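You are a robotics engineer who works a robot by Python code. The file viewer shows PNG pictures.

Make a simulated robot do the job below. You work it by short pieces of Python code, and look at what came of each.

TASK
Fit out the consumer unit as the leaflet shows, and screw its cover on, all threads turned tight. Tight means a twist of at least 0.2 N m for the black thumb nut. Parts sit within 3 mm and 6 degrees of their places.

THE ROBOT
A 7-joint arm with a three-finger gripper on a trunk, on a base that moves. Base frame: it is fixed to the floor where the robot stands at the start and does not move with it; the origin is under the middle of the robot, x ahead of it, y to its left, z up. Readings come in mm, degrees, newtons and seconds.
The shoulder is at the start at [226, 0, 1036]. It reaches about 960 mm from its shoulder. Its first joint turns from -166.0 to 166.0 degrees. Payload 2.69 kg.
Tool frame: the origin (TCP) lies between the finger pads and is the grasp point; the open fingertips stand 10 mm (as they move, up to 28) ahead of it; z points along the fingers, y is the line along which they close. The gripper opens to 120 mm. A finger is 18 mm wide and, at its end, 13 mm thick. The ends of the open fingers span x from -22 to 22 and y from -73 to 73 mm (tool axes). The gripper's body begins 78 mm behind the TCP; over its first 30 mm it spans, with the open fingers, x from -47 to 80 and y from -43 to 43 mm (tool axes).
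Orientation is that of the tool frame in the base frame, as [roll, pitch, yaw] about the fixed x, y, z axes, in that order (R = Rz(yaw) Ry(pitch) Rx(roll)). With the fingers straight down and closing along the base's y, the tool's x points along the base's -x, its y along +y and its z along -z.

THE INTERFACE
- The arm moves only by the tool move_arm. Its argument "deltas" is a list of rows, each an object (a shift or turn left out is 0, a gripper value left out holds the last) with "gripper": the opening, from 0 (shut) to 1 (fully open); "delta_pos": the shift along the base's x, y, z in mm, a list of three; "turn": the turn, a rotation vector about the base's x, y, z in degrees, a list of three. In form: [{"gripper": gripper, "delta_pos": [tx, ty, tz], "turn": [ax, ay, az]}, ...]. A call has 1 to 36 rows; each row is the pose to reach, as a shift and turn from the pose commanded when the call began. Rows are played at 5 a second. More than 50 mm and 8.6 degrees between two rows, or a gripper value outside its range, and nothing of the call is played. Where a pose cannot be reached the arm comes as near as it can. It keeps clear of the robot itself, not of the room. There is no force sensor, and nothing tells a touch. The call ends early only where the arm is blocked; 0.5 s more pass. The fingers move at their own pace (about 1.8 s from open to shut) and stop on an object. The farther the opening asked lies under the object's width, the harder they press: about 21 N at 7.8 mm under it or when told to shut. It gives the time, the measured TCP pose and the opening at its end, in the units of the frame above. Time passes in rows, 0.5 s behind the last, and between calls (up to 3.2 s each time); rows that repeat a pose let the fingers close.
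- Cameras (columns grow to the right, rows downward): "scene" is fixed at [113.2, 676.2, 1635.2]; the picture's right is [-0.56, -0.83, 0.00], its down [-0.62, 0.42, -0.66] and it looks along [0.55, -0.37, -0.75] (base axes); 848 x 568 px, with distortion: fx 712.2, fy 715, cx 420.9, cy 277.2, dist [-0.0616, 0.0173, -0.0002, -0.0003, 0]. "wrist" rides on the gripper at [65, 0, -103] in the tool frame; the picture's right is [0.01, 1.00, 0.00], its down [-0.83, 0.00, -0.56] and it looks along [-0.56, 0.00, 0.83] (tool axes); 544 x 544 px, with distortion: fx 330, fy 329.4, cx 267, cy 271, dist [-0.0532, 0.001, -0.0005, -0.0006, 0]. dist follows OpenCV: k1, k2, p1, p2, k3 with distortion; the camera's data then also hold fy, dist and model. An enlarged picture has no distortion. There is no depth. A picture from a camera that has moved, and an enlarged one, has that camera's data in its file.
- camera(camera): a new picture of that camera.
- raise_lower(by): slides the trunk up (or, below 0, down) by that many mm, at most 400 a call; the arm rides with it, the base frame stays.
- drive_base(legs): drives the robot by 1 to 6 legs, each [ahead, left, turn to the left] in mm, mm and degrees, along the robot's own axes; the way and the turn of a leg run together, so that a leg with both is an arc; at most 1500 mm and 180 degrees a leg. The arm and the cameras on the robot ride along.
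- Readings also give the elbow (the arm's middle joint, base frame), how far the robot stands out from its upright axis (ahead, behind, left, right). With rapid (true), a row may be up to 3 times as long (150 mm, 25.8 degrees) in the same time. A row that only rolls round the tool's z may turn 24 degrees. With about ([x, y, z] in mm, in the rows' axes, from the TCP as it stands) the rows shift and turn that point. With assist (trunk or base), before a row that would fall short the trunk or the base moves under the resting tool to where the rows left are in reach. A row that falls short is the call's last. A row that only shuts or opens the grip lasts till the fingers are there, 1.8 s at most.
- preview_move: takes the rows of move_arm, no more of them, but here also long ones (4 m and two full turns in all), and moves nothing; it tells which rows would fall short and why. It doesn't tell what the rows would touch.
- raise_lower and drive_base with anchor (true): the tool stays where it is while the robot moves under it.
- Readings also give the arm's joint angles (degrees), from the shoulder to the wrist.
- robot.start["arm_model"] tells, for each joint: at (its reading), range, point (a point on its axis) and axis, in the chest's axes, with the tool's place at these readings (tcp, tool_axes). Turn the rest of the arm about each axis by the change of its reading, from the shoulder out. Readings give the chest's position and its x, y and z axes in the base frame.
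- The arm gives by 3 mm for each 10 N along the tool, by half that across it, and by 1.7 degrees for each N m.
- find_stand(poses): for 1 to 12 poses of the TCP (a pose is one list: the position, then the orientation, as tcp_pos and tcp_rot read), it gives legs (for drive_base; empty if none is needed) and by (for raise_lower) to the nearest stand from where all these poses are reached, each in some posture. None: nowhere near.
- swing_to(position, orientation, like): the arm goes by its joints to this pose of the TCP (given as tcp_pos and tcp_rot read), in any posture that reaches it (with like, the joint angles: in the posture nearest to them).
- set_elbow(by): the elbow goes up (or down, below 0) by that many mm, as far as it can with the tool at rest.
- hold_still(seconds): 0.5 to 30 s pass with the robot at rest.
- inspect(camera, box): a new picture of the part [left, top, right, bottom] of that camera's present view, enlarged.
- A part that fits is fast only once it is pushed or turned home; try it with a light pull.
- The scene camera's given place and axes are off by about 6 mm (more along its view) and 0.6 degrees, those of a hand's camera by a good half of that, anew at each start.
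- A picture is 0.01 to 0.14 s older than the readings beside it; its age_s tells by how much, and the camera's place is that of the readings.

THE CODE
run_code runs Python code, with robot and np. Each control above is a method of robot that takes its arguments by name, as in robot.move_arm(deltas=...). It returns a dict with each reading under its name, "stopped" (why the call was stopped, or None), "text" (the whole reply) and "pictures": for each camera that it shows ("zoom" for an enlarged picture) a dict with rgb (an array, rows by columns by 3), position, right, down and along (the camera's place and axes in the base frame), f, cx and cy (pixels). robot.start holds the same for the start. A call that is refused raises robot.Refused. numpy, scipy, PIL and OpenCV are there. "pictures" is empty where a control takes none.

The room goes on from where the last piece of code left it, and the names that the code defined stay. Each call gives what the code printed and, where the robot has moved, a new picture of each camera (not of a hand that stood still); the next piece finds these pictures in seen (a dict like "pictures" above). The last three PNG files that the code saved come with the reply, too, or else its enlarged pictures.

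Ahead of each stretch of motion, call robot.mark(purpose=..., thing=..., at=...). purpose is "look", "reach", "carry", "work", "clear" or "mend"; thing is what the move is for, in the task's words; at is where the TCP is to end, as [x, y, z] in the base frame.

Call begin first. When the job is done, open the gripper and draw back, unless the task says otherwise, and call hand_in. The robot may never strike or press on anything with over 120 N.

Request:
begin()

```text
The code runs in /workdir/runs/start0.
time: 0.0
tcp_pos: [430.9, -240.2, 1047.3]
tcp_rot: [180.0, 0.0, -180.0]
opening: 120.1
joint angles: [-14.9, 103.0, 53.6, 123.9, -123.0, -110.7, -119.5]
elbow: [569.3, 64.8, 1140.8]
trunk travel left (down, up): [-613.0, 0.0]
robot x, y, heading: [1.2, -4.5, -0.1]
stands out: [643.0, 306.0, 306.0, 322.0]
chest position: [126.7, -0.0, 1036.7]
chest axes: [[1.0, 0.0, 0.0], [0.0, 1.0, 0.0], [0.0, 0.0, 1.0]]
at 0 s; pictures: scene, wrist
```

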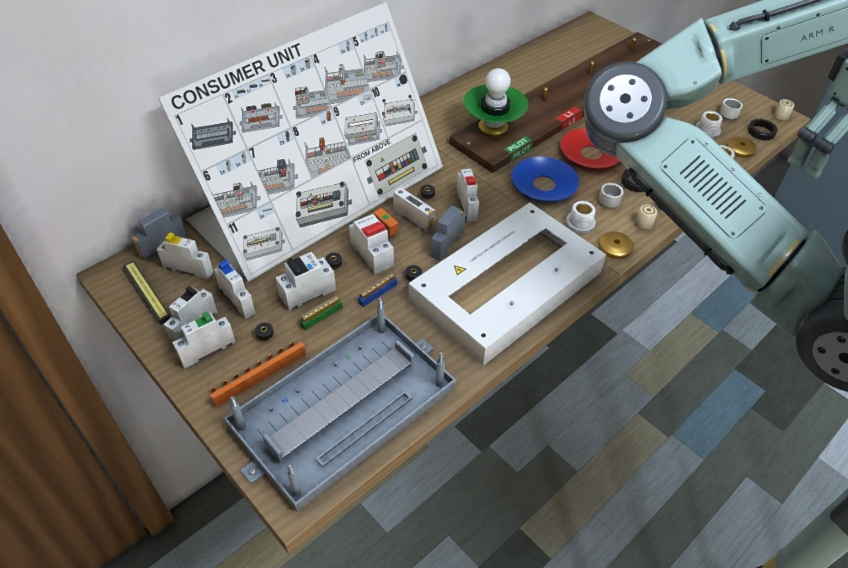

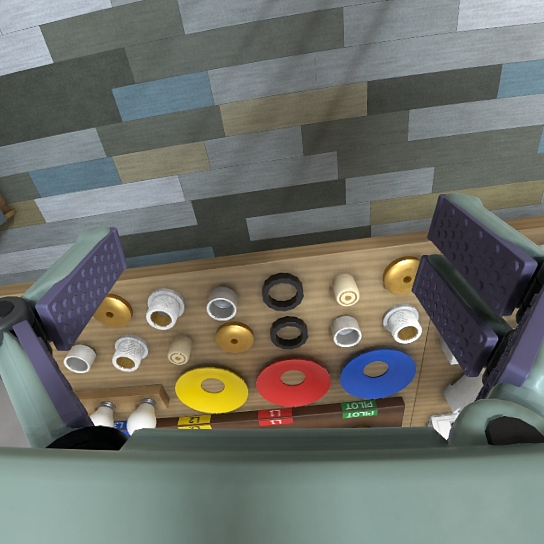

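```python
from PIL import Image
import cv2, json
print({k:v for k,v in robot.start.items() if k not in('pictures','text')})
p=robot.start['pictures']['scene']
print({k:v for k,v in p.items() if k!='rgb'})
p=robot.start['pictures']['wrist']
print({k:v for k,v in p.items() if k!='rgb'})
r=robot.inspect(camera='scene',box=[150,0,450,290])
print(r['text'])
print({k:(v if k!='rgb' else v.shape) for k,v in r['pictures']['zoom'].items()})
```

```text
{'stopped': None, 'time': 0.0, 'tcp_pos': [430.9, -240.2, 1047.3], 'tcp_rot': [180.0, 0.0, -180.0], 'opening': 120.1, 'joint angles': [-14.9, 103.0, 53.6, 123.9, -123.0, -110.7, -119.5], 'elbow': [569.3, 64.8, 1140.8], 'trunk travel left (down, up)': [-613.0, 0.0], 'robot x, y, heading': [1.2, -4.5, -0.1], 'stands out': [643.0, 306.0, 306.0, 322.0], 'chest position': [126.7, -0.0, 1036.7], 'chest axes': [[1.0, 0.0, 0.0], [0.0, 1.0, 0.0], [0.0, 0.0, 1.0]], 'arm_model': {'at': [-14.91, 103.04, 53.64, 123.9, -123.01, -110.73, -119.5], 'range': [[-164.0, 164.0], [-66.0, 124.0], [-147.0, 147.0], [2.0, 147.0], [-164.0, 164.0], [-115.0, 115.0], [-172.0, 172.0]], 'point': [[100.0, 0.0, 100.0], [100.0, 0.0, 0.0], [201.7, 27.1, 24.4], [441.7, 61.6, 101.6], [417.7, -40.9, 160.3], [305.1, -240.2, 246.9], [305.0, -240.2, 176.9]], 'axis': [[0.0, 0.0, -1.0], [0.2574, -0.9663, 0.0], [0.9414, 0.2507, 0.2256], [0.3282, -0.5261, -0.7845], [-0.4603, -0.8143, 0.3536], [-0.8705, 0.4922, 0.0003], [0.0, 0.0005, -1.0]], 'slides': [False, False, False, False, False, False, False], 'tcp': [305.0, -240.1, 11.5], 'tool_axes': [[-1.0, -0.0004, 0.0], [-0.0004, 1.0, 0.0005], [0.0, 0.0005, -1.0]]}}
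{'position': array([ 113.2,  676.2, 1635.2]), 'right': array([-0.5597, -0.8287,  0.    ]), 'down': array([-0.6222,  0.4202, -0.6605]), 'along': array([ 0.5474, -0.3696, -0.7508]), 'f': 712.2, 'cx': 420.9, 'cy': 277.2, 'fy': 715.0, 'dist': array([-0.0616,  0.0173, -0.0002, -0.0003,  0.    ]), 'model': 'radial', 'age_s': 0.133}
{'position': array([ 365.6, -239.3, 1150.9]), 'right': array([-4.e-03,  1.e+00, -6.e-04]), 'down': array([0.8307, 0.0036, 0.5567]), 'along': array([ 0.5567,  0.0018, -0.8307]), 'f': 330.0, 'cx': 267.0, 'cy': 271.0, 'fy': 329.4, 'dist': array([-0.0532,  0.001 , -0.0005, -0.0006,  0.    ]), 'model': 'radial', 'age_s': 0.134}
1.95 times; it has an f, cx and cy of its own
{'position': array([ 113.2,  676.2, 1635.2]), 'right': array([-0.5597, -0.8287,  0.    ]), 'down': array([-0.6222,  0.4202, -0.6605]), 'along': array([ 0.5474, -0.3696, -0.7508]), 'f': 1386.7, 'cx': 663.4, 'cy': 546.6, 'age_s': 0.133, 'rgb': (572, 848, 3)}
at 0 s; pictures: 002_zoom.png
```

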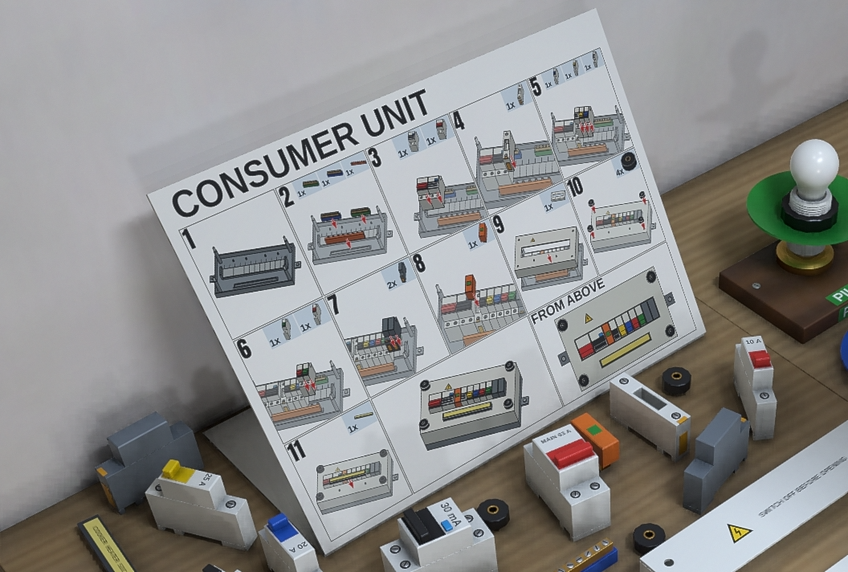

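```python
def zoom(box,cam='scene'):
    return robot.inspect(camera=cam,box=list(box))['pictures']['zoom']
def K(p): return np.array([[p['f'],0,p['cx']],[0,p.get('fy',p['f']),p['cy']],[0,0,1.]])
def Rm(p): return np.array([p['right'],p['down'],p['along']],float)
def ray(p,uv):
    uv=np.array(uv,float).reshape(-1,1,2)
    n=cv2.undistortPoints(uv,K(p),np.array(p.get('dist',np.zeros(5)),float)).reshape(-1,2)
    d=np.c_[n,np.ones(len(n))]@Rm(p)
    return d/np.linalg.norm(d,axis=1,keepdims=True)
def onz(p,uv,z):
    d=ray(p,uv); o=np.array(p['position'],float)
    return o+d*((z-o[2])/d[:,2])[:,None]
def proj(p,X):
    X=np.array(X,float).reshape(-1,3)
    c=(X-p['position'])@Rm(p).T
    uv,_=cv2.projectPoints(c,np.zeros(3),np.zeros(3),K(p),np.array(p.get('dist',np.zeros(5)),float))
    return uv.reshape(-1,2)
S0=robot.start['pictures']['scene']; W0=robot.start['pictures']['wrist']
zs=[]
for y in (0,70,140,210):
    for x in (155,260,340):
        z=zoom([x,y,x+140,y+94]); zs.append(z)
print(z['f'],z['rgb'].shape)
# super mosaic at 6x
F=712.2*6
big=dict(S0); big['f']=F; big['fy']=F; big['dist']=np.zeros(5); big['cx']=(420.9-140)*6; big['cy']=(277.2+10)*6
def mosaic(zs,big,W,H):
    out=np.zeros((H,W,3),np.uint8)
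    for z in zs:
        Hm=K(big)@Rm(big)@Rm(z).T@np.linalg.inv(K(z))
        im=cv2.warpPerspective(z['rgb'],Hm,(W,H),flags=cv2.INTER_CUBIC)
        m=np.zeros(z['rgb'].shape[:2],np.uint8); m[3:-3,3:-3]=255
        m=cv2.warpPerspective(m,Hm,(W,H))>250
        out[m]=im[m]
    return out
M=mosaic(zs,big,2000,1900)
Image.fromarray(M).save('leaf.png')
```

```text
4309.2 (572, 848, 3)
at 0 s; pictures: leaf.png
```

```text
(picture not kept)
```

```python
s=2000/1975
src=np.float32([[92,632],[1459,63],[1792,1048],[634,1728]])*s
Hh=cv2.getPerspectiveTransform(src.astype(np.float32),np.float32([[0,0],[3000,0],[3000,2200],[0,2200]]))
L=cv2.warpPerspective(M,Hh,(3000,2200),flags=cv2.INTER_CUBIC)
Image.fromarray(L[250:950,0:1800]).save('l1.png')
Image.fromarray(L[250:1550,1500:3000]).save('l2.png')
Image.fromarray(L[880:2200,0:1900]).save('l3.png')
```

```text
at 0 s; pictures: l1.png, l2.png, l3.png
```

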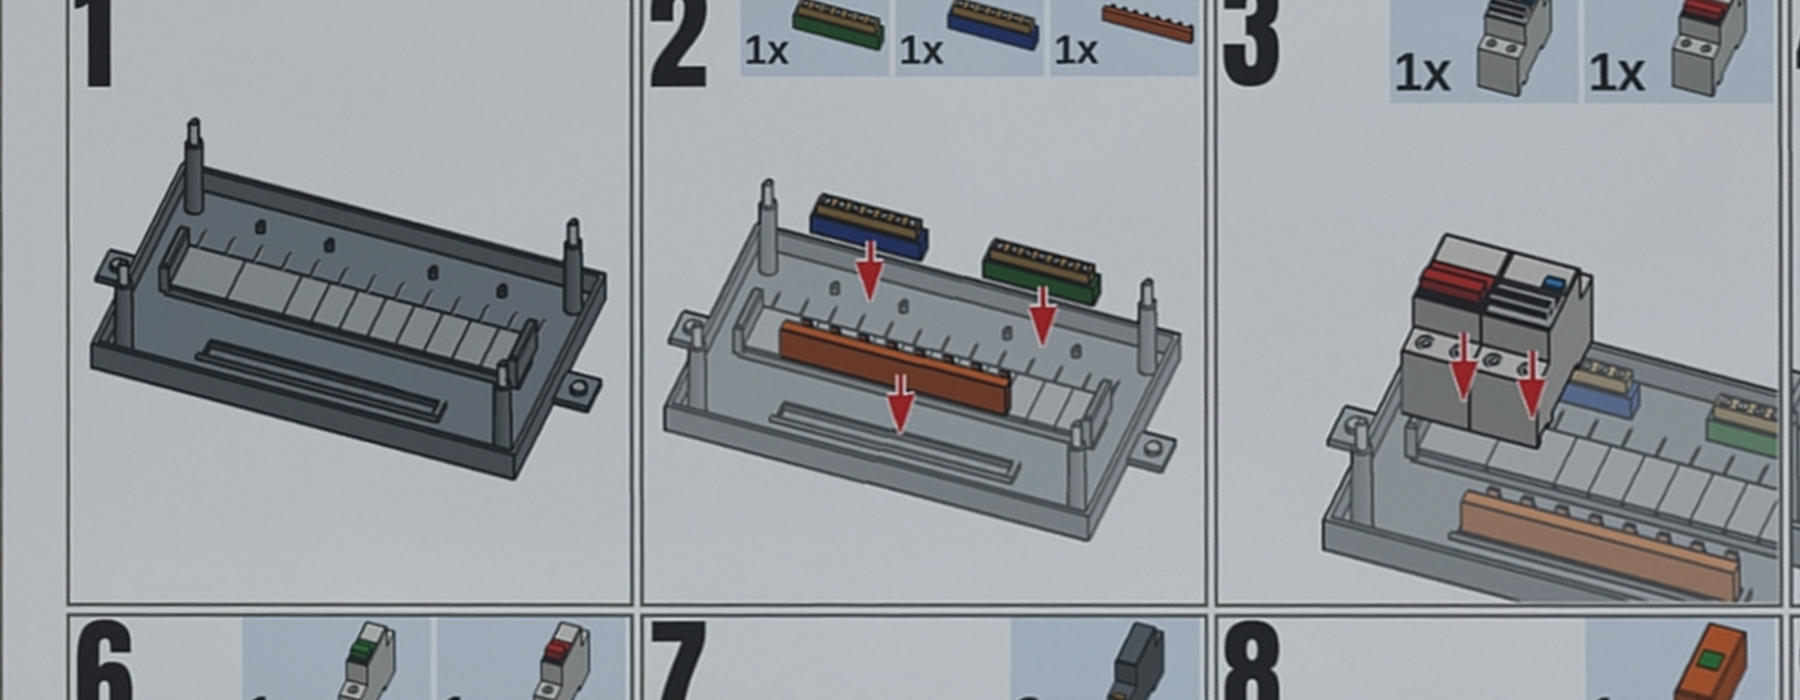

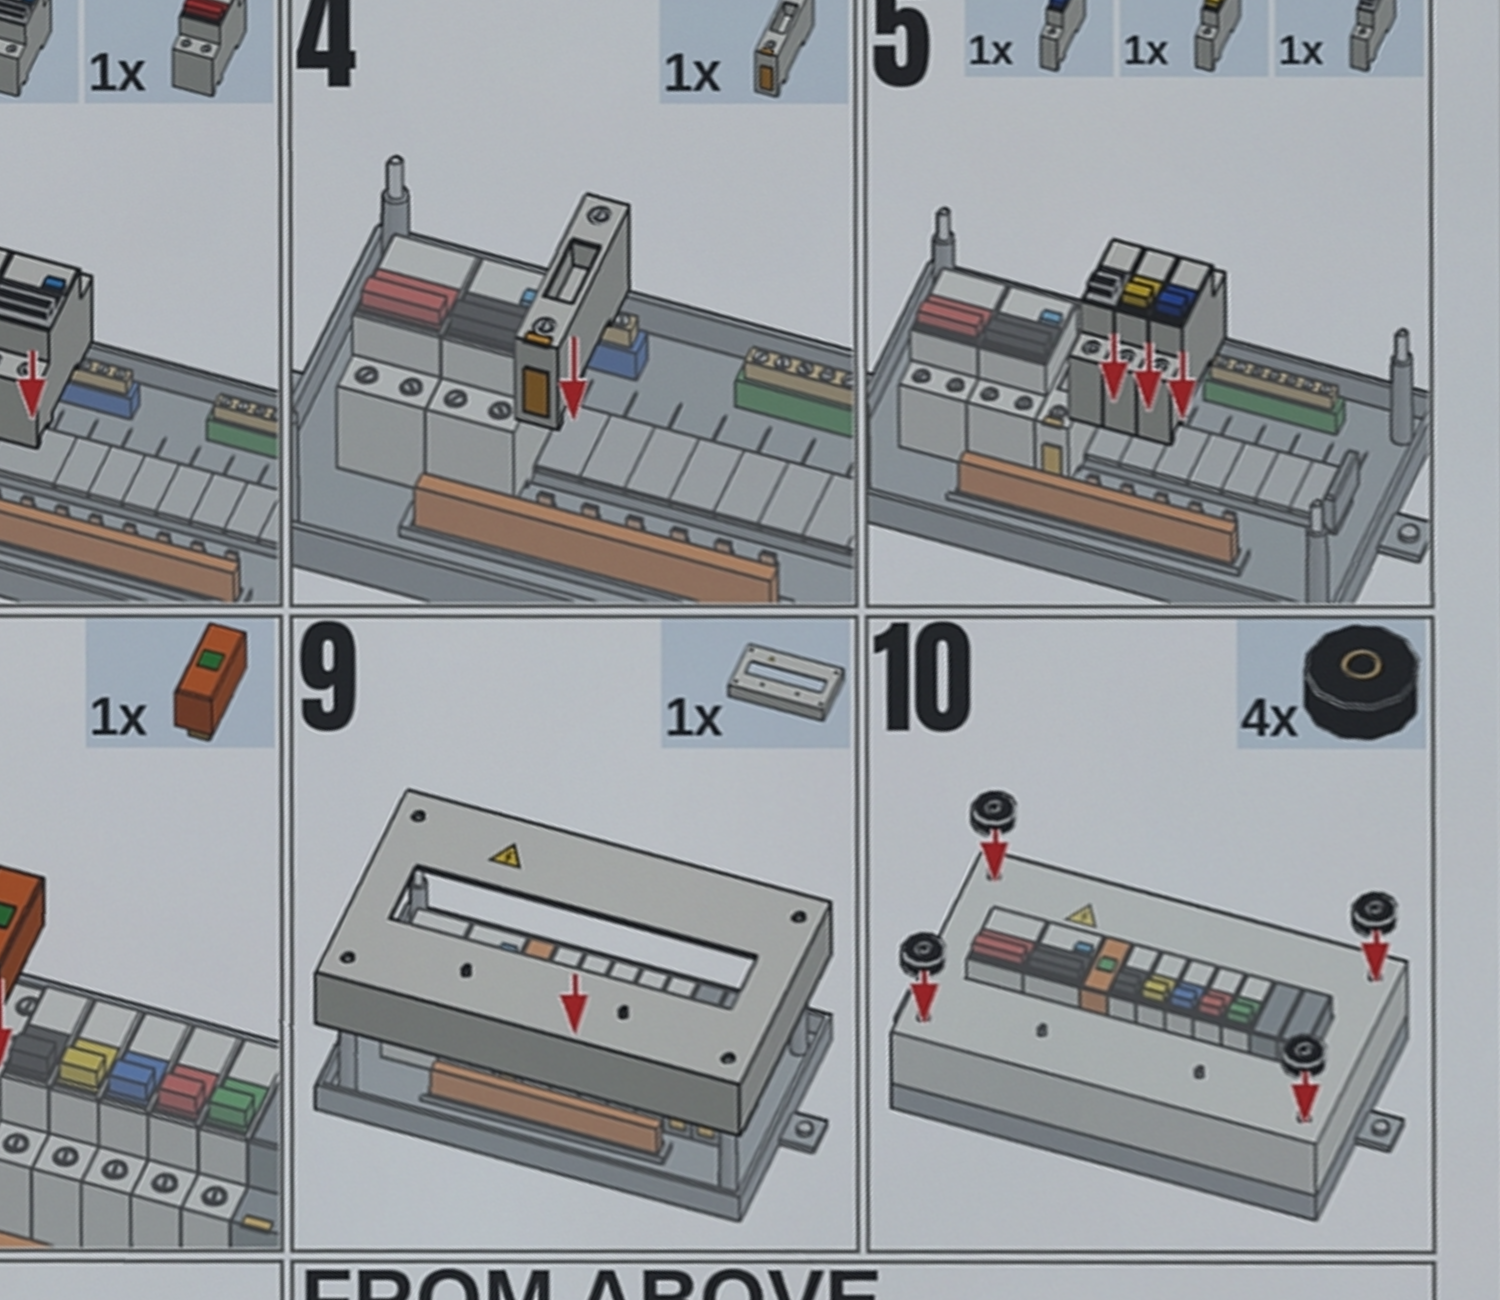

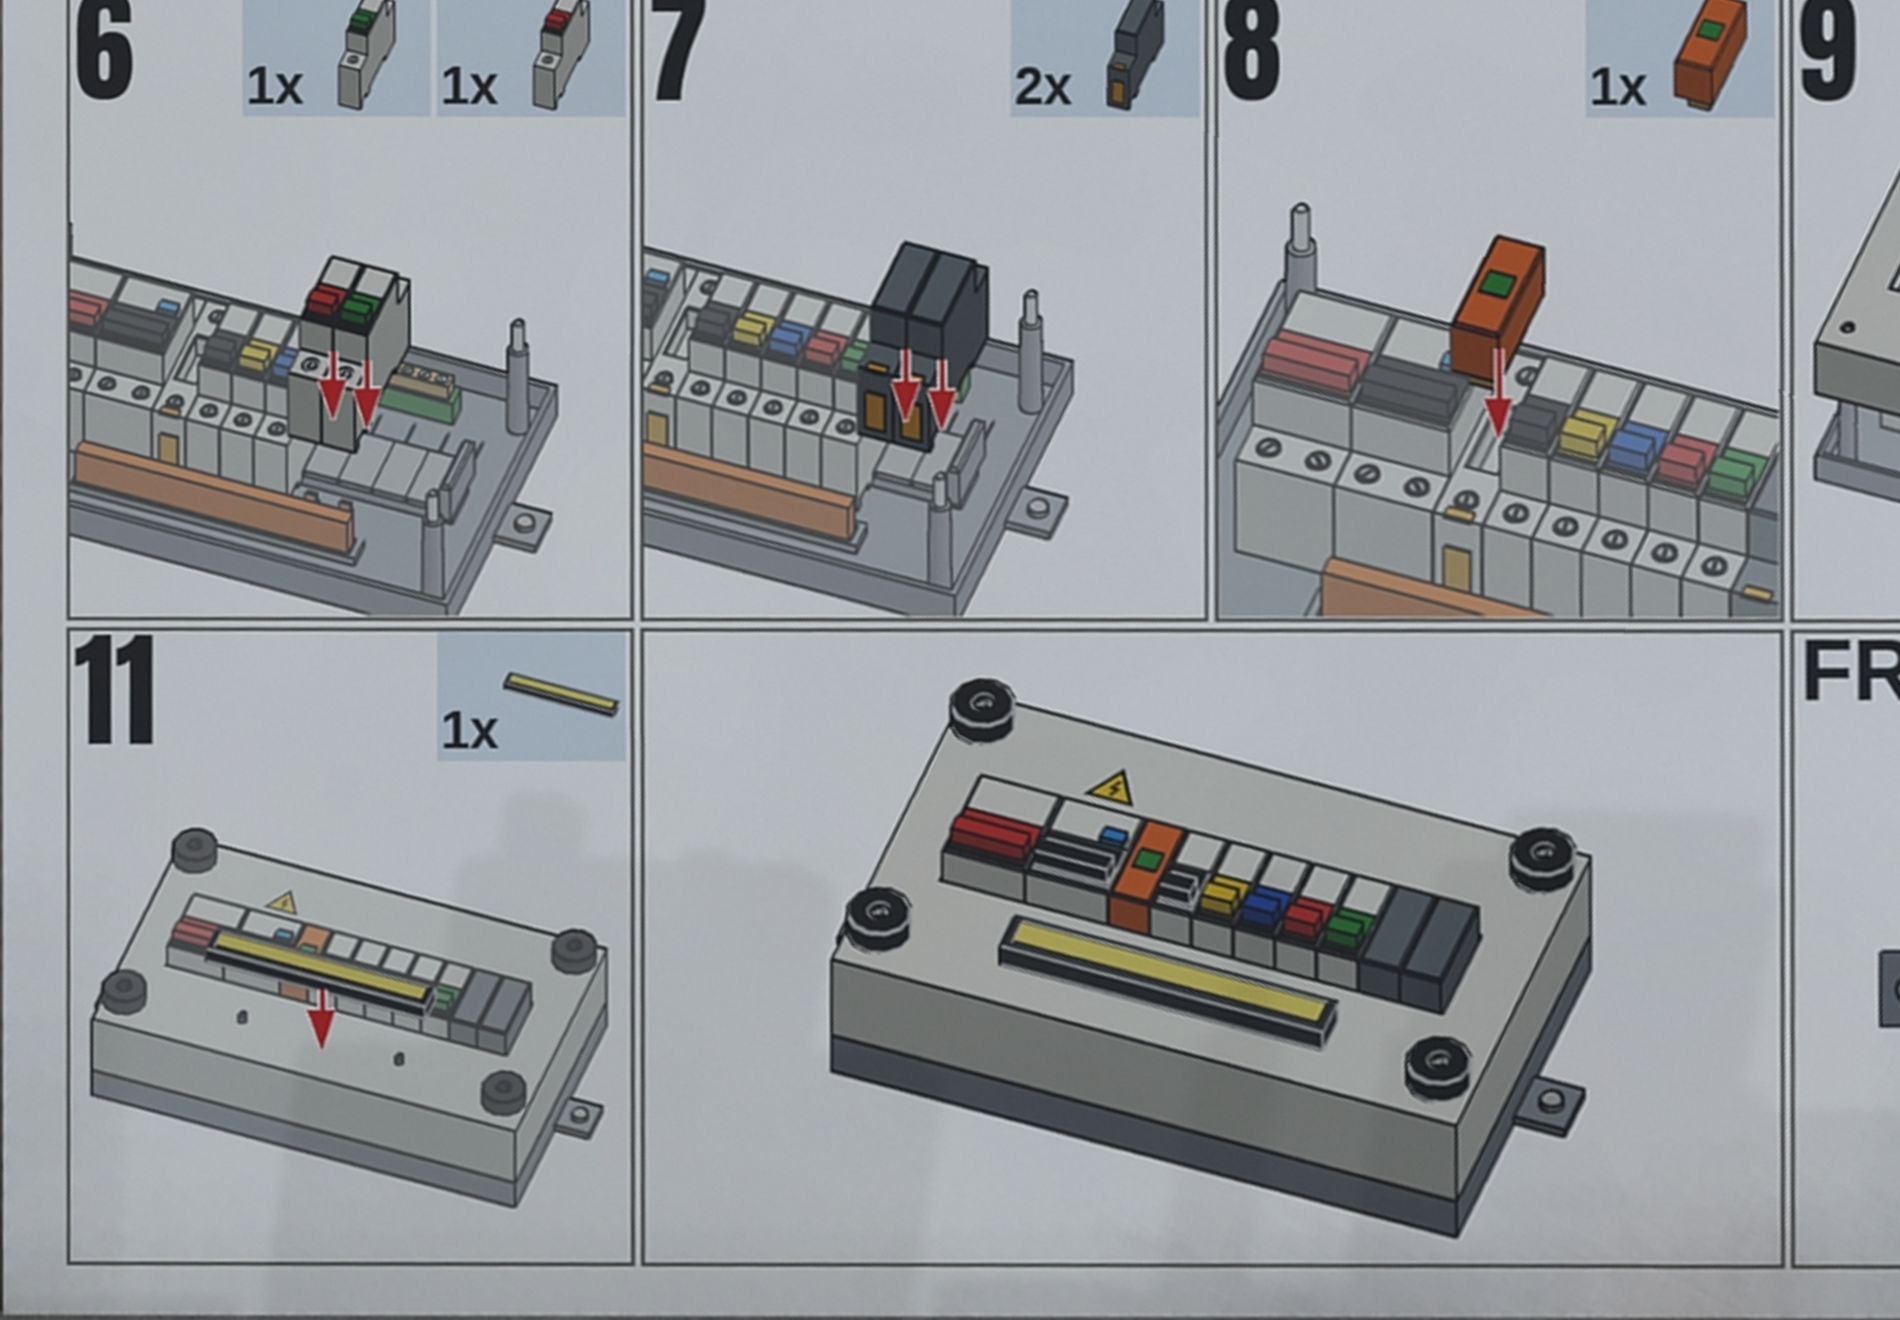

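```python
def supershot(box,cam='scene',base=None,scale=6):
    base=base or S0
    l,t,r,b=box; zs=[]
    w,h=(140,94) if cam=='scene' else (90,90)
    W_,H_=(848,568) if cam=='scene' else (544,544)
    w=w*6/scale; h=h*6/scale
    nx=int(np.ceil((r-l-w)/(w*0.85)))+1; ny=int(np.ceil((b-t-h)/(h*0.85)))+1
    for y in np.linspace(t,max(t,b-h),max(ny,1)):
        for x in np.linspace(l,max(l,r-w),max(nx,1)):
            zs.append(zoom([int(x),int(y),int(min(x+w,W_)),int(min(y+h,H_))],cam))
    z=zs[0]
    big={k:np.array(z[k]) for k in('position','right','down','along')}
    F=base['f']*scale
    big['f']=F; big['cx']=0;big['cy']=0
    c=proj(big,np.array(base['position'])+1000*ray(base,[[l,t],[r,b]])-np.array(base['position'])+big['position']) if cam=='scene' else None
    if c is None:
        n=cv2.undistortPoints(np.array([[l,t],[r,b]],float).reshape(-1,1,2),K(W0),W0['dist']).reshape(-1,2); c=n*F
    big['cx']=-c[0,0]; big['cy']=-c[0,1]
    big['rgb']=mosaic(zs,big,int(c[1,0]-c[0,0]),int(c[1,1]-c[0,1]))
    return big
def save(p,name): Image.fromarray(p['rgb'] if isinstance(p,dict) else p).save(name)
A=supershot([105,190,360,410]); save(A,'a.png')
B=supershot([200,285,470,520]); save(B,'b.png')
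C=supershot([335,155,620,375]); save(C,'c.png')
print(A['rgb'].shape,B['rgb'].shape,C['rgb'].shape)
```

```text
(1323, 1552, 3) (1415, 1629, 3) (1320, 1718, 3)
at 0 s; pictures: a.png, b.png, c.png
```

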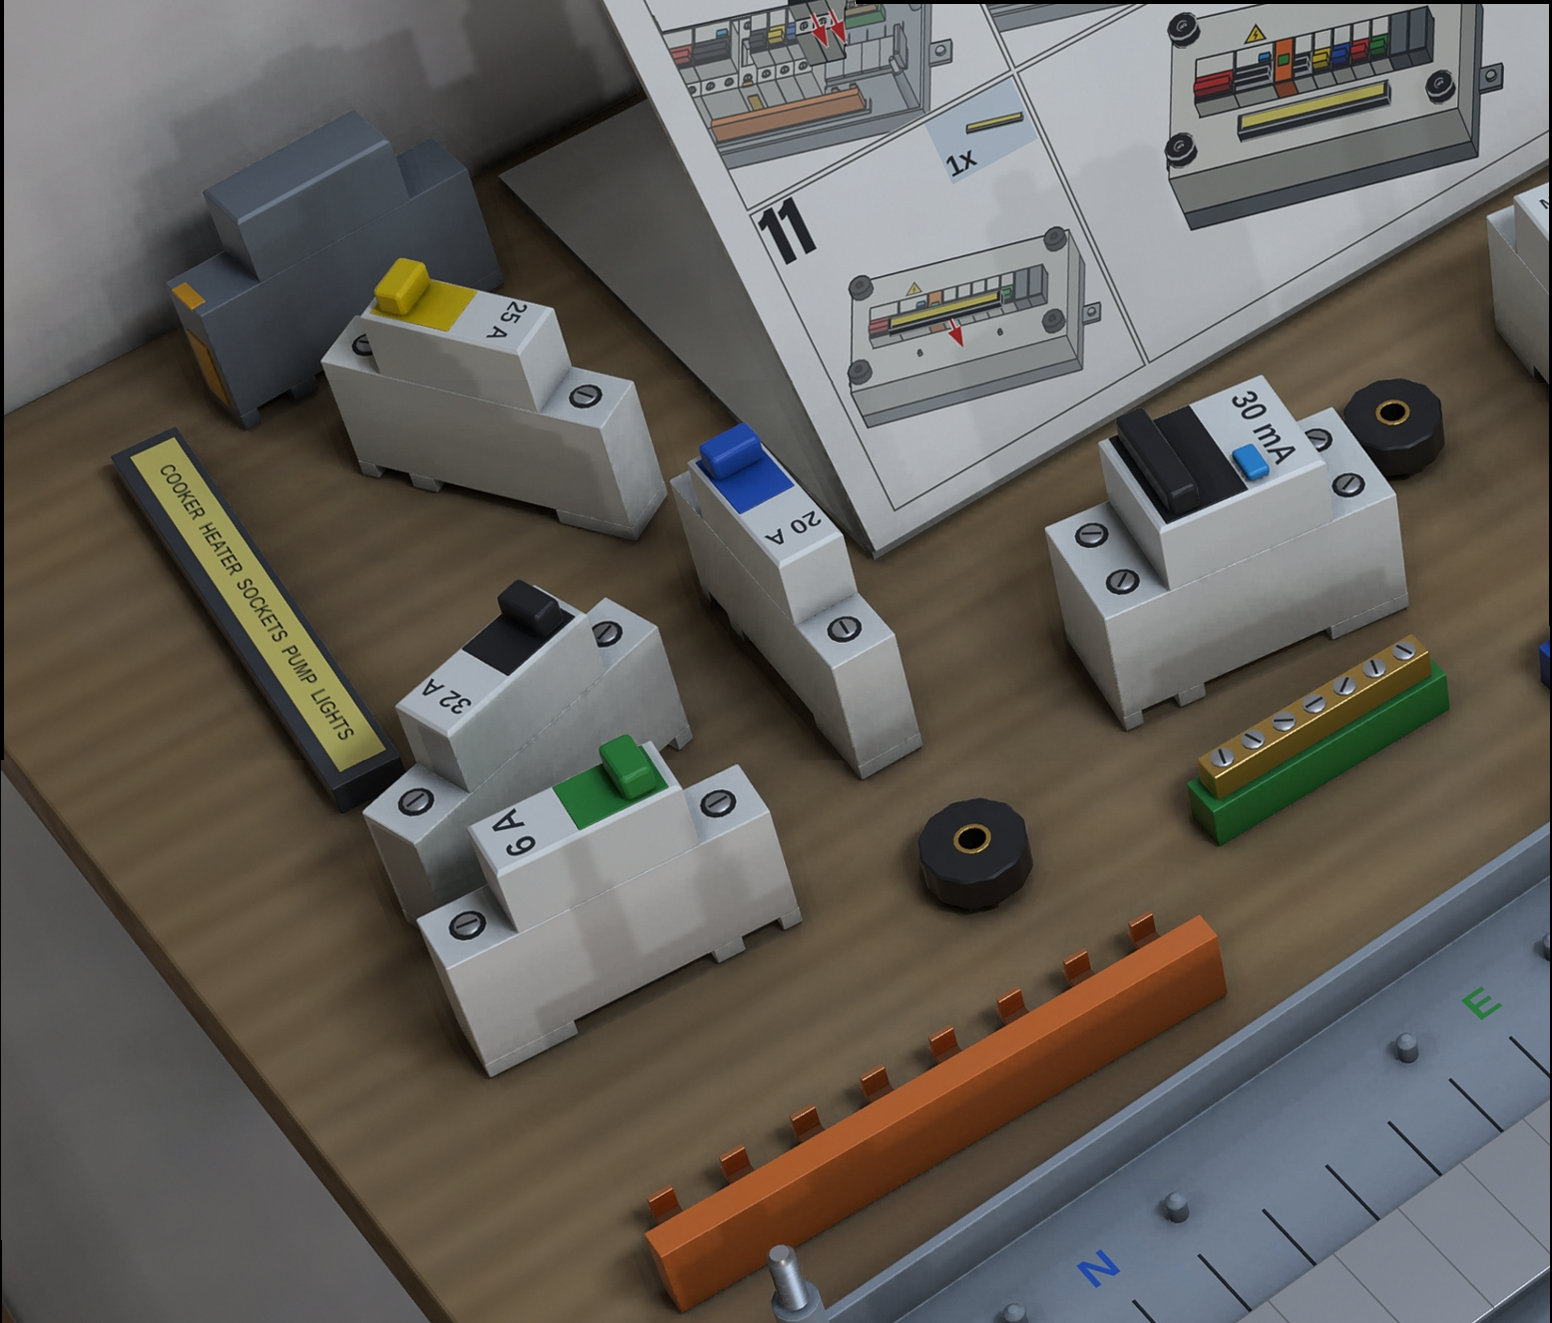

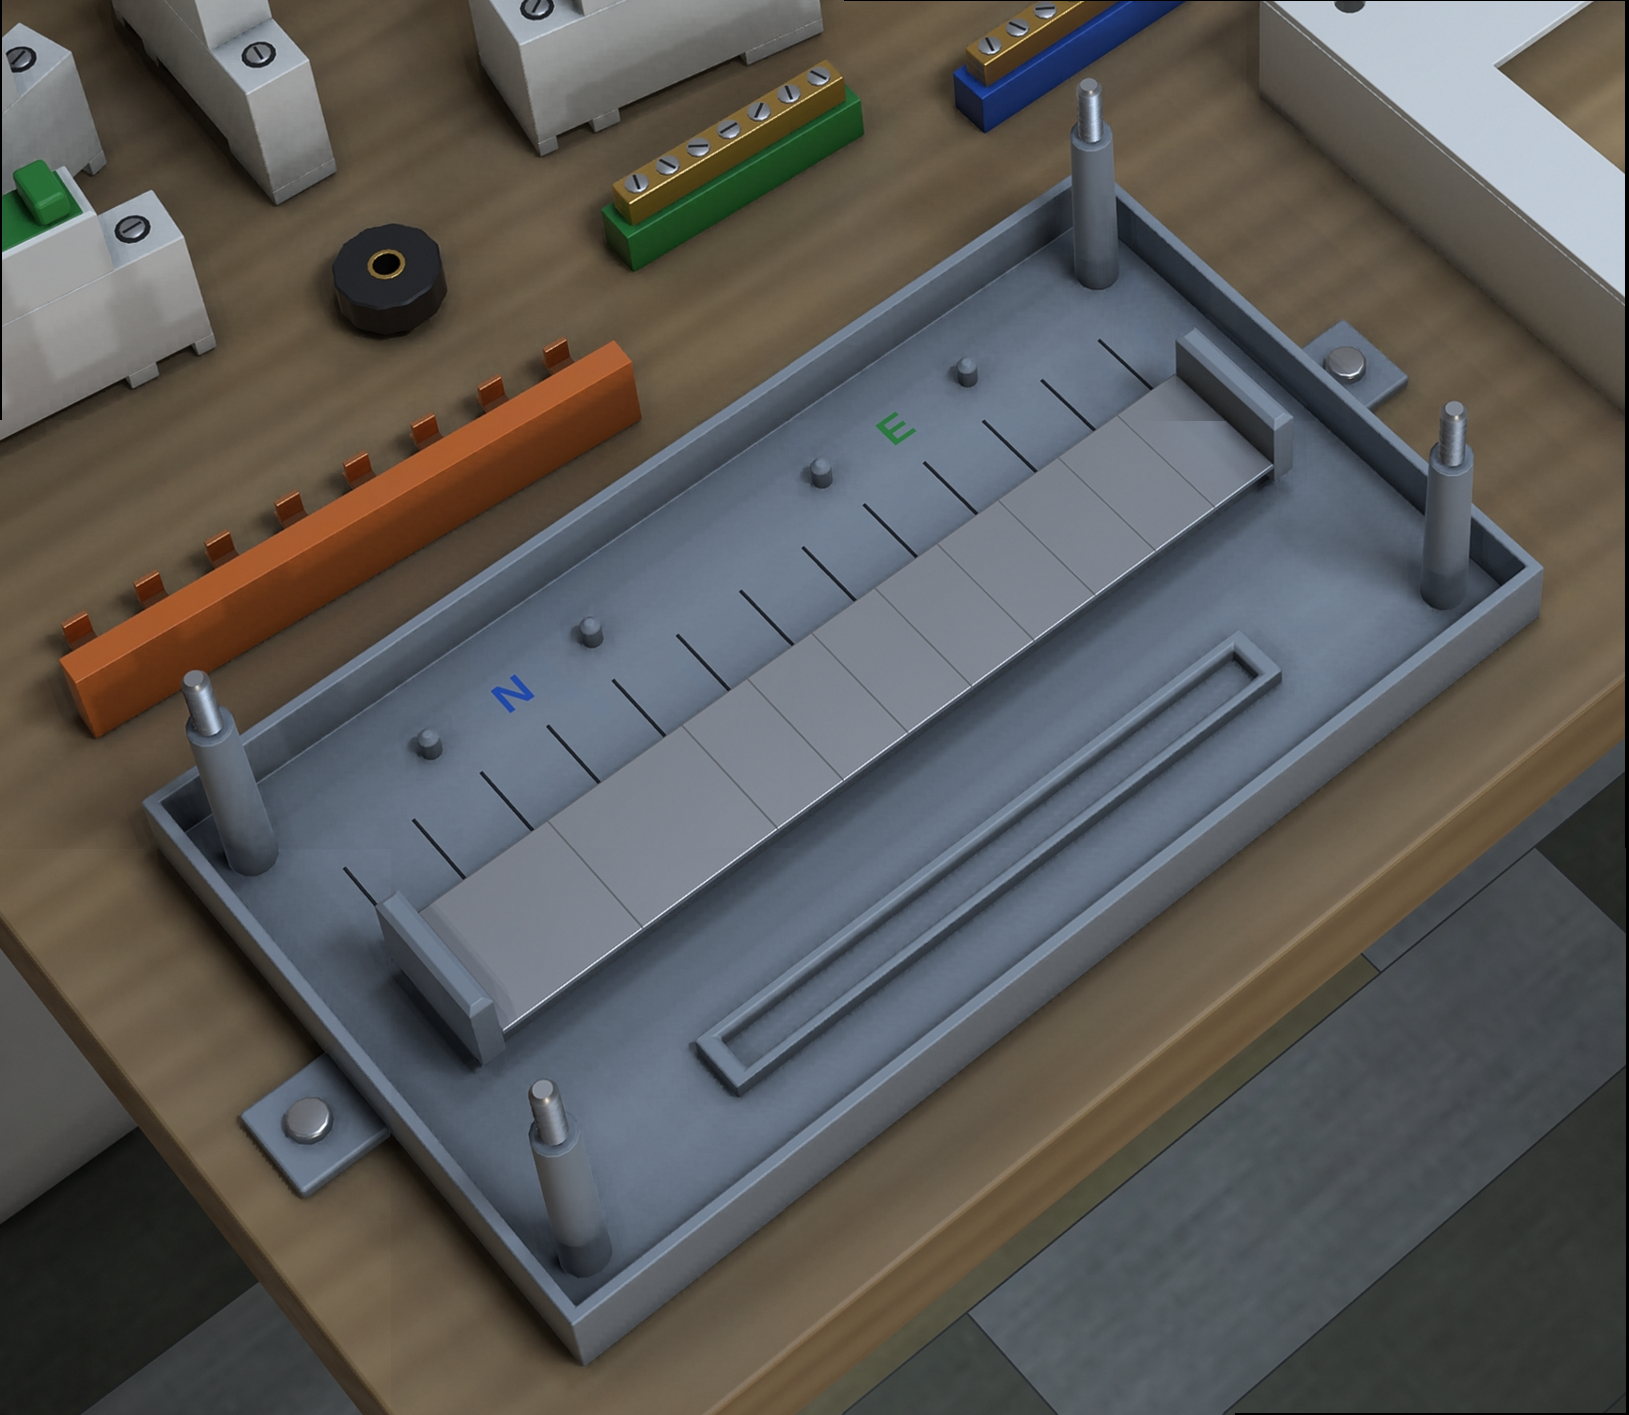

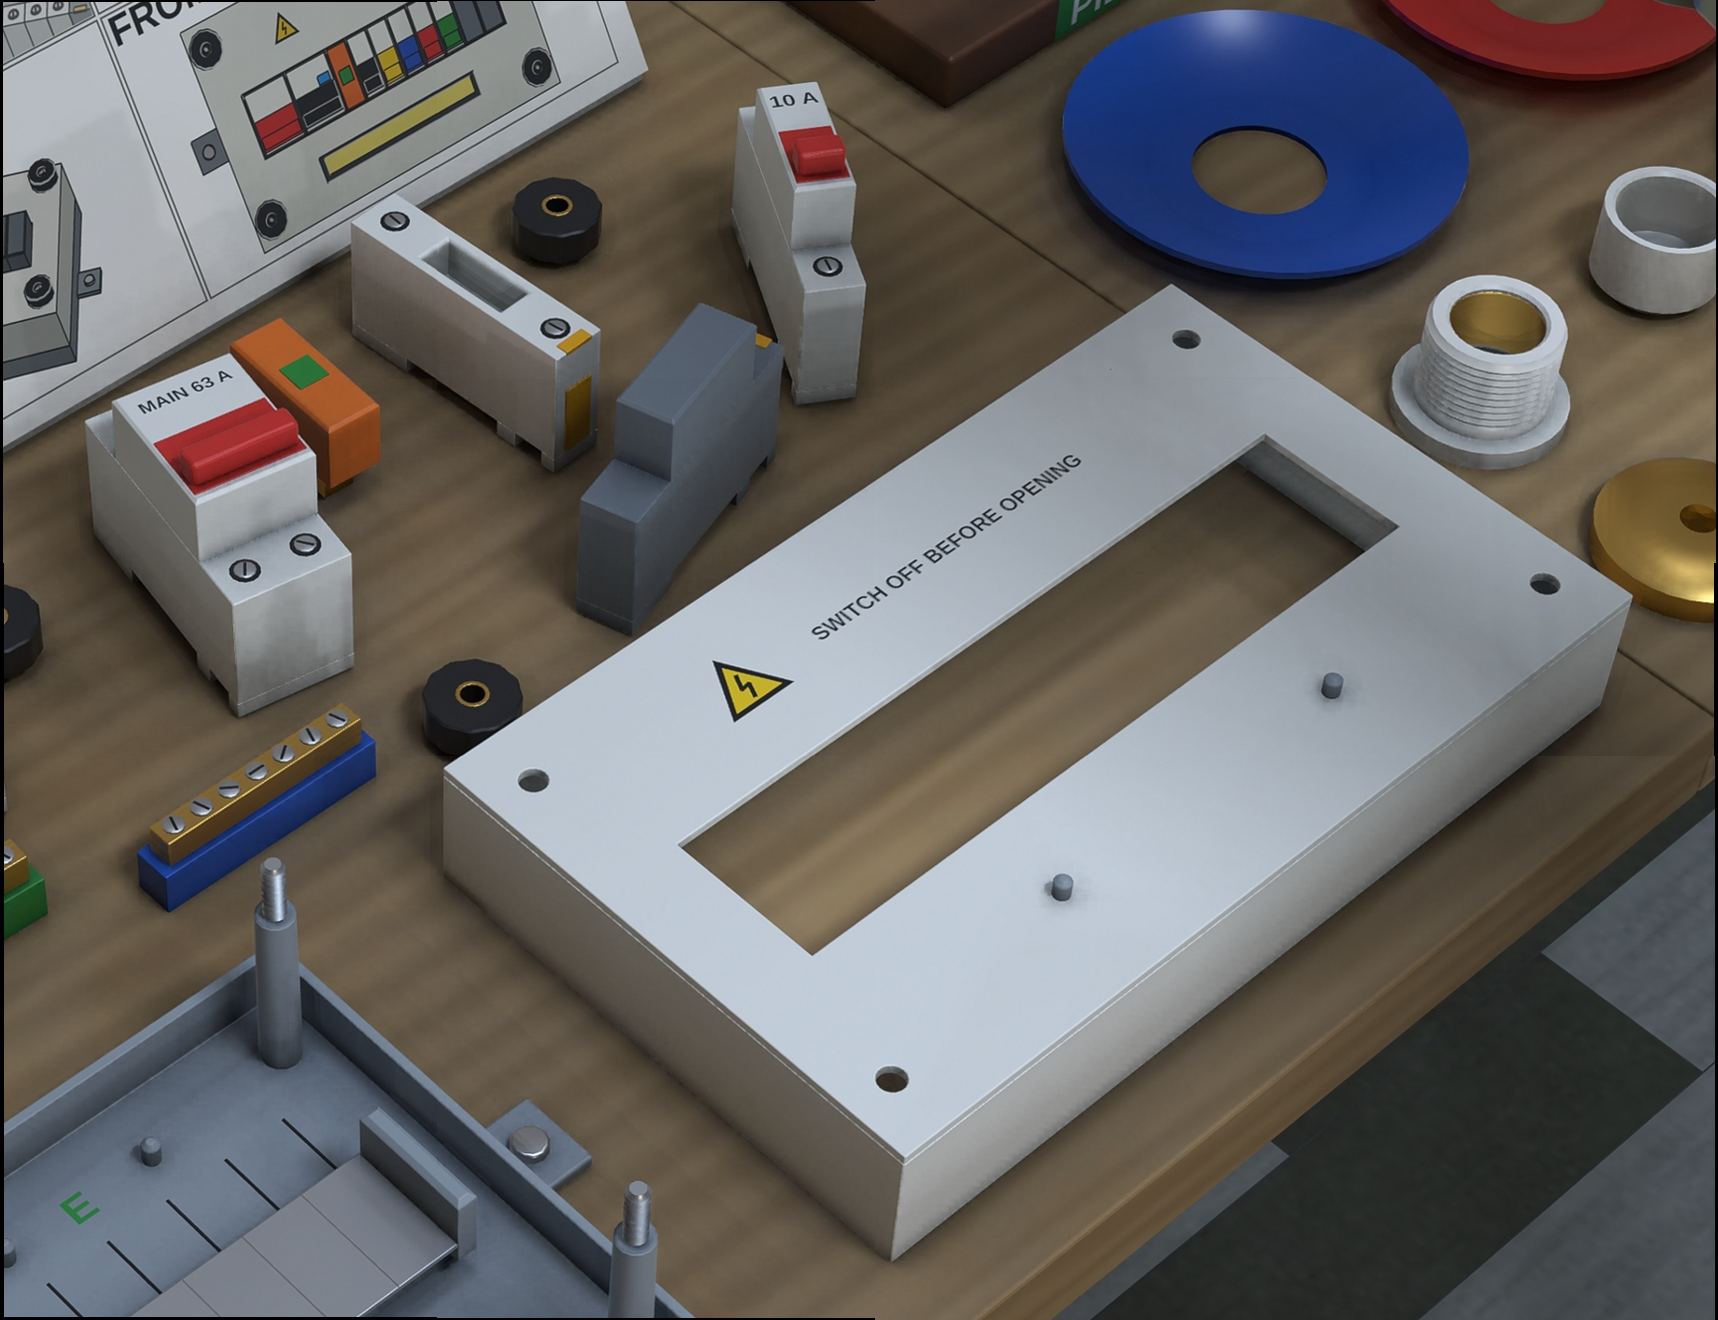

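```python
def tri(obs):
    Am=np.zeros((3,3)); b=np.zeros(3)
    for p,uv in obs:
        d=ray(p,uv)[0]; P=np.eye(3)-np.outer(d,d); Am+=P; b+=P@np.array(p['position'])
    X=np.linalg.solve(Am,b)
    res=[np.linalg.norm(np.cross(X-p['position'],ray(p,uv)[0])) for p,uv in obs]
    return X.round(1),np.round(res,1)
z=zoom([320,240,500,420],'wrist'); save(z,'w.png'); Wz=z
print(tri([(C,(1260,170)),(W0,(376,369))]))
print(tri([(C,(1698,517)),(W0,(408,279))]))
print(tri([(C,(947,106)),(W0,(403,399))]))
```

```text
(array([799.5, -55.1, 786.9]), array([5.3, 5.3]))
(array([612.9, -51. , 795. ]), array([2.7, 2.7]))
(array([872.7,   7.3, 792.4]), array([7.1, 7.1]))
at 0 s; pictures: w.png
```

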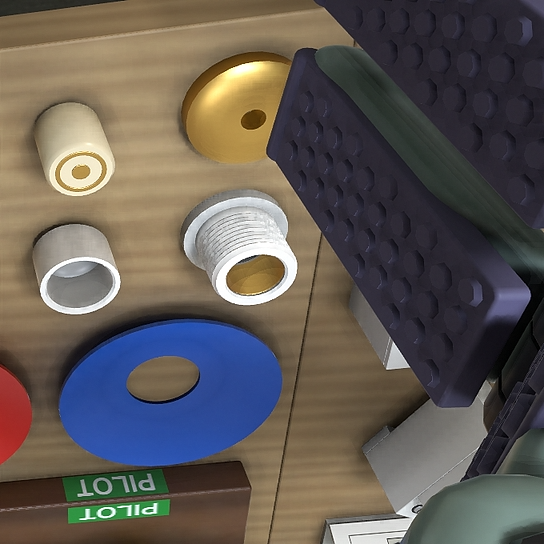

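```python
print(tri([(C,(1260,170)),(Wz,(163,379))]))
print(tri([(C,(1698,517)),(Wz,(253,119))]))
print(tri([(C,(1497,321)),(Wz,(256,275))]))
print(tri([(C,(1171,286)),(Wz,(387,369))]))
ZT=780
def plan(p,z,x0,x1,y0,y1,s=2,grid=50):
    # up = +x, left = +y
    xs=np.arange(x1,x0,-1/s); ys=np.arange(y1,y0,-1/s)
    Y,X=np.meshgrid(ys,xs)
    P=np.c_[X.ravel(),Y.ravel(),np.full(X.size,z)]
    c=(P-p['position'])@Rm(p).T
    n=c[:,:2]/c[:,2:]; d=np.array(p.get('dist',np.zeros(5))); r2=(n**2).sum(1)
    k=1+d[0]*r2+d[1]*r2**2
    u=(n[:,0]*k+2*d[2]*n[:,0]*n[:,1]+d[3]*(r2+2*n[:,0]**2))*p['f']+p['cx']
    v=(n[:,1]*k+d[2]*(r2+2*n[:,1]**2)+2*d[3]*n[:,0]*n[:,1])*p.get('fy',p['f'])+p['cy']
    im=cv2.remap(p['rgb'],u.reshape(X.shape).astype(np.float32),v.reshape(X.shape).astype(np.float32),cv2.INTER_CUBIC)
    if grid:
        ov=im.copy()
        for x in np.arange(np.ceil(x0/grid)*grid,x1,grid):
            r=int(round((x1-x)*s)); cv2.line(ov,(0,r),(im.shape[1],r),(0,255,255),1); cv2.putText(im,str(int(x)),(2,r-2),0,0.45,(255,255,0),1);cv2.putText(ov,str(int(x)),(2,r-2),0,0.45,(255,255,0),1)
        for y in np.arange(np.ceil(y0/grid)*grid,y1,grid):
            c_=int(round((y1-y)*s)); cv2.line(ov,(c_,0),(c_,im.shape[0]),(0,255,255),1); cv2.putText(im,str(int(y)),(c_+2,12),0,0.45,(255,255,0),1);cv2.putText(ov,str(int(y)),(c_+2,12),0,0.45,(255,255,0),1)
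        im=cv2.addWeighted(im,0.65,ov,0.35,0)
    return im
ALL=supershot([60,120,640,566],scale=4)
save(plan(ALL,ZT,450,1100,-80,720,s=2.2),'plan.png')
for n,uv in dict(c1=(584,1365),c2=(1541,620)).items(): print(n,onz(B,uv,ZT))
for z in (790,795,800):
    P=onz(B,[(642,927),(778,828),(843,780),(908,732),(971,686),(1034,640),(1095,595),(1155,551),(1214,507)],z); print(z,np.linalg.norm(np.diff(P,axis=0),axis=1).round(2))
```

```text
(array([799.8, -55.3, 786.7]), array([5.4, 5.4]))
(array([613.7, -51.8, 794.3]), array([3., 3.]))
(array([687.9, -40.5, 817.8]), array([4.2, 4.2]))
(array([741.2,  34.5, 829.4]), array([4.5, 4.5]))
c1 [[501.46230199 600.78186533 780.        ]]
c2 [[536.92520803 331.3646155  780.        ]]
790 [37.02 18.26 18.57 18.21 18.52 18.3  18.25 18.37]
795 [36.8  18.15 18.46 18.11 18.41 18.19 18.14 18.26]
800 [36.58 18.04 18.35 18.   18.3  18.09 18.03 18.15]
at 0 s; pictures: plan.png
```

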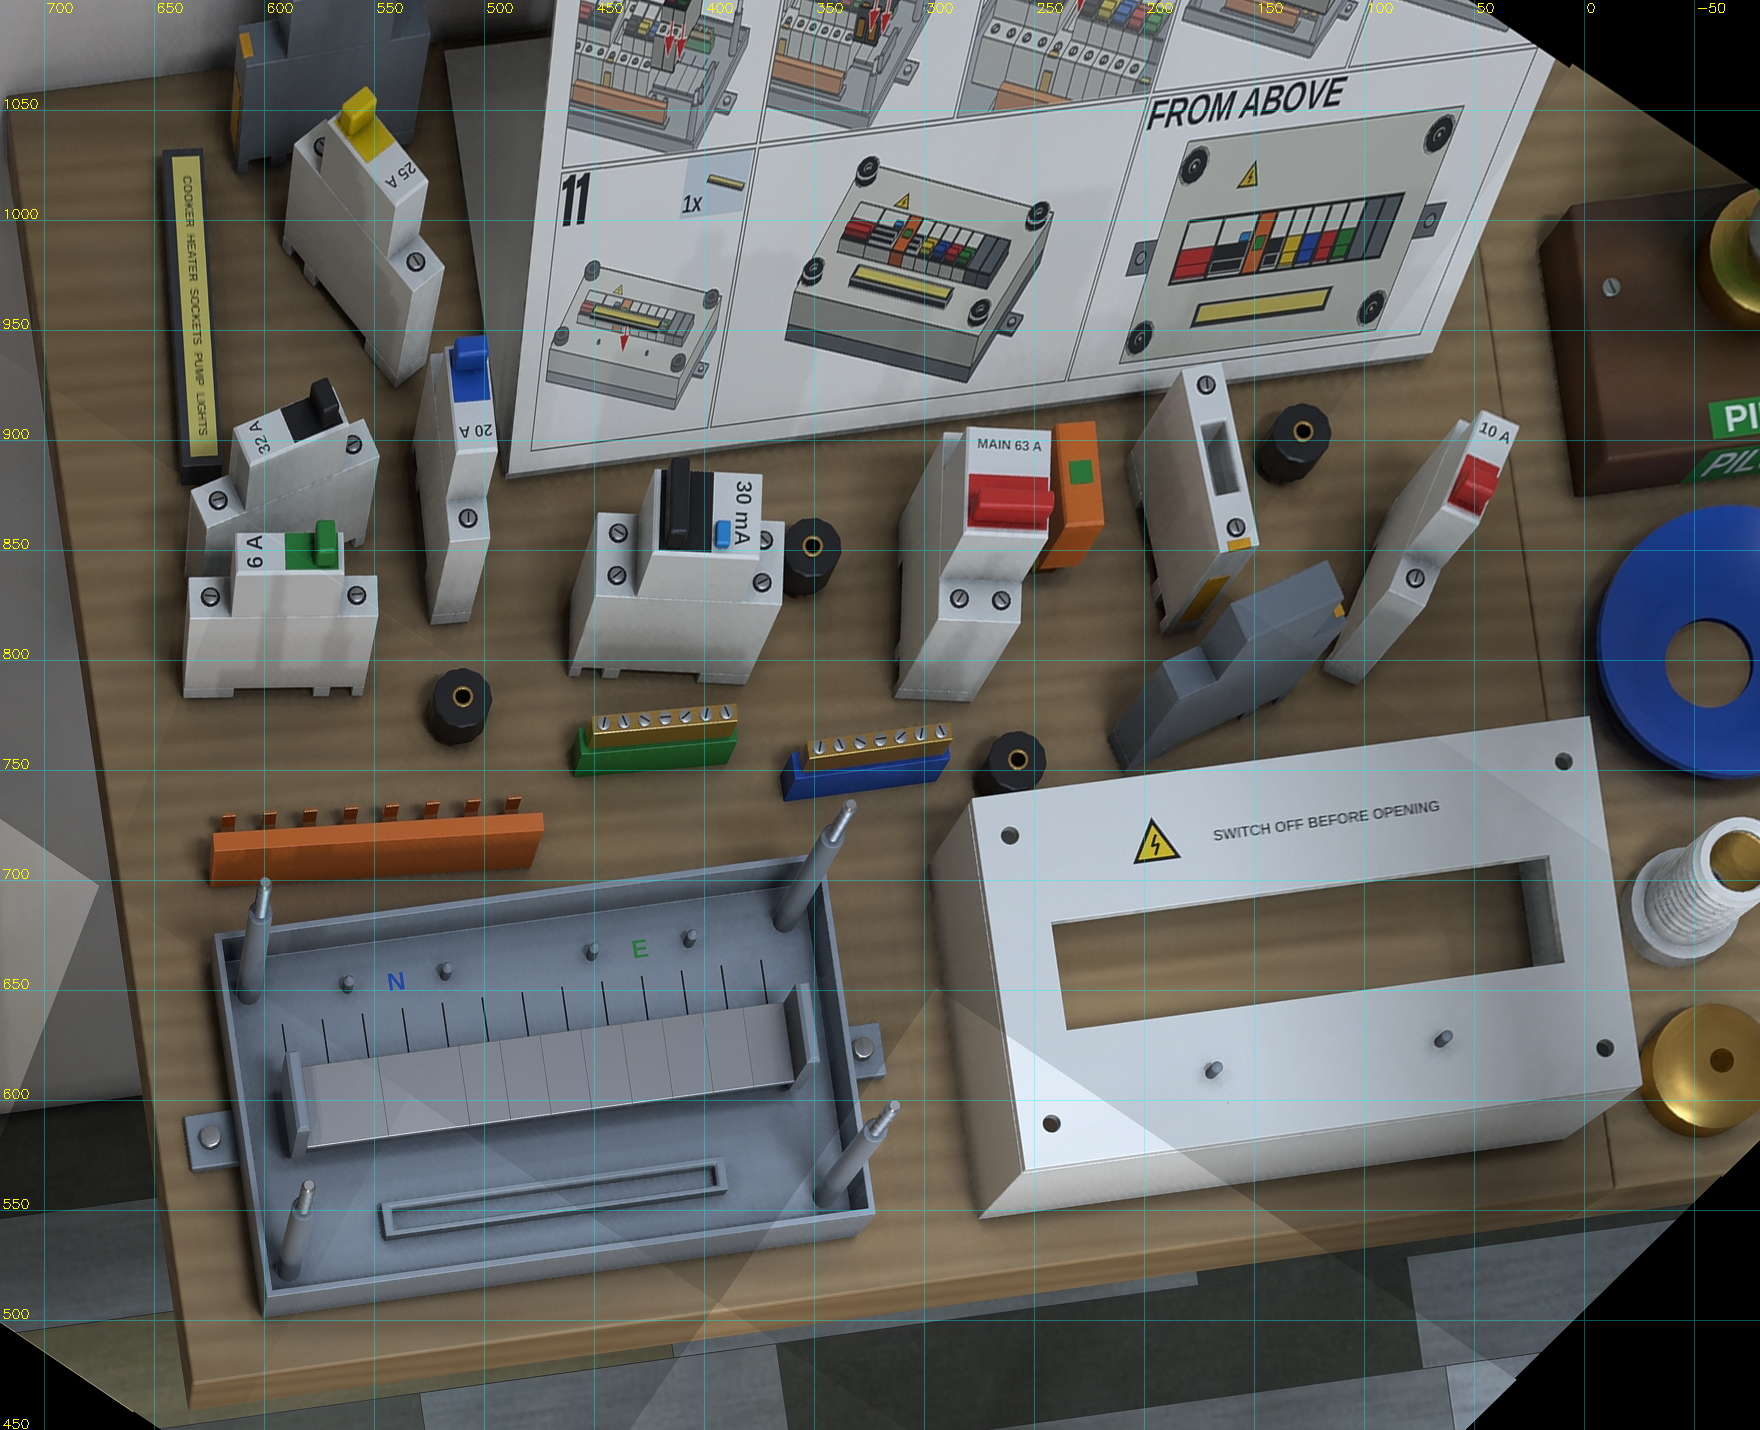

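```python
from scipy.spatial.transform import Rotation as Ro
from scipy.optimize import least_squares
AM=robot.start['arm_model']
q0=np.array(AM['at']); RNG=np.array(AM['range']); PT=np.array(AM['point']); AX=np.array(AM['axis']); AX/=np.linalg.norm(AX,axis=1,keepdims=True)
def fk(q):
    R=np.eye(3); t=np.zeros(3); pts=[]
    for i in range(7):
        pts.append(R@PT[i]+t)
        Ri=Ro.from_rotvec(AX[i]*np.radians(q[i]-q0[i])).as_matrix()
        t=t+R@(PT[i]-Ri@PT[i]); R=R@Ri
    return R@np.array(AM['tcp'])+t, R@np.array(AM['tool_axes']).T, np.array(pts)
def Rdown(psi):
    # tool x points along heading psi (deg), z down
    c,s=np.cos(np.radians(psi)),np.sin(np.radians(psi))
    return np.array([[c,s,0],[s,-c,0],[0,0,-1.]]).T
def rpy(R): return Ro.from_matrix(R).as_euler('xyz',degrees=True)
def Rrpy(e): return Ro.from_euler('xyz',e,degrees=True).as_matrix()
print(fk(np.zeros(7))[2].round(0), fk(np.zeros(7))[0])
def pose(p,psi): return list(map(float,p))+list(map(float,rpy(Rdown(psi))))
P=[pose([760,425,800],180),pose([835,290,835],-90),pose([530,590,850],180),pose([560,345,850],180),pose([830,90,835],-117),pose([965,555,835],130),pose([600,560,845],-82),pose([1035,570,835],187)]
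print(robot.find_stand(poses=P)['text'])
print(robot.find_stand(poses=P[:-1])['text'])
save(zoom([560,0,848,400]),'r.png')
```

```text
[[ 100.    0.  100.]
 [ 100.    0.    0.]
 [ 100.    0. -108.]
 [ 135.   -0. -360.]
 [ 100.   -0. -475.]
 [ 100.    0. -720.]
 [ 100.   -0. -790.]] [ 1.00147880e+02  2.14700061e-02 -9.55454459e+02]
legs: [[225.0, 450.0, 0.0]]
by: -200.0
legs: [[300.0, 75.0, 0.0]]
by: 0.0
at 0 s; pictures: scene, wrist, r.png
```

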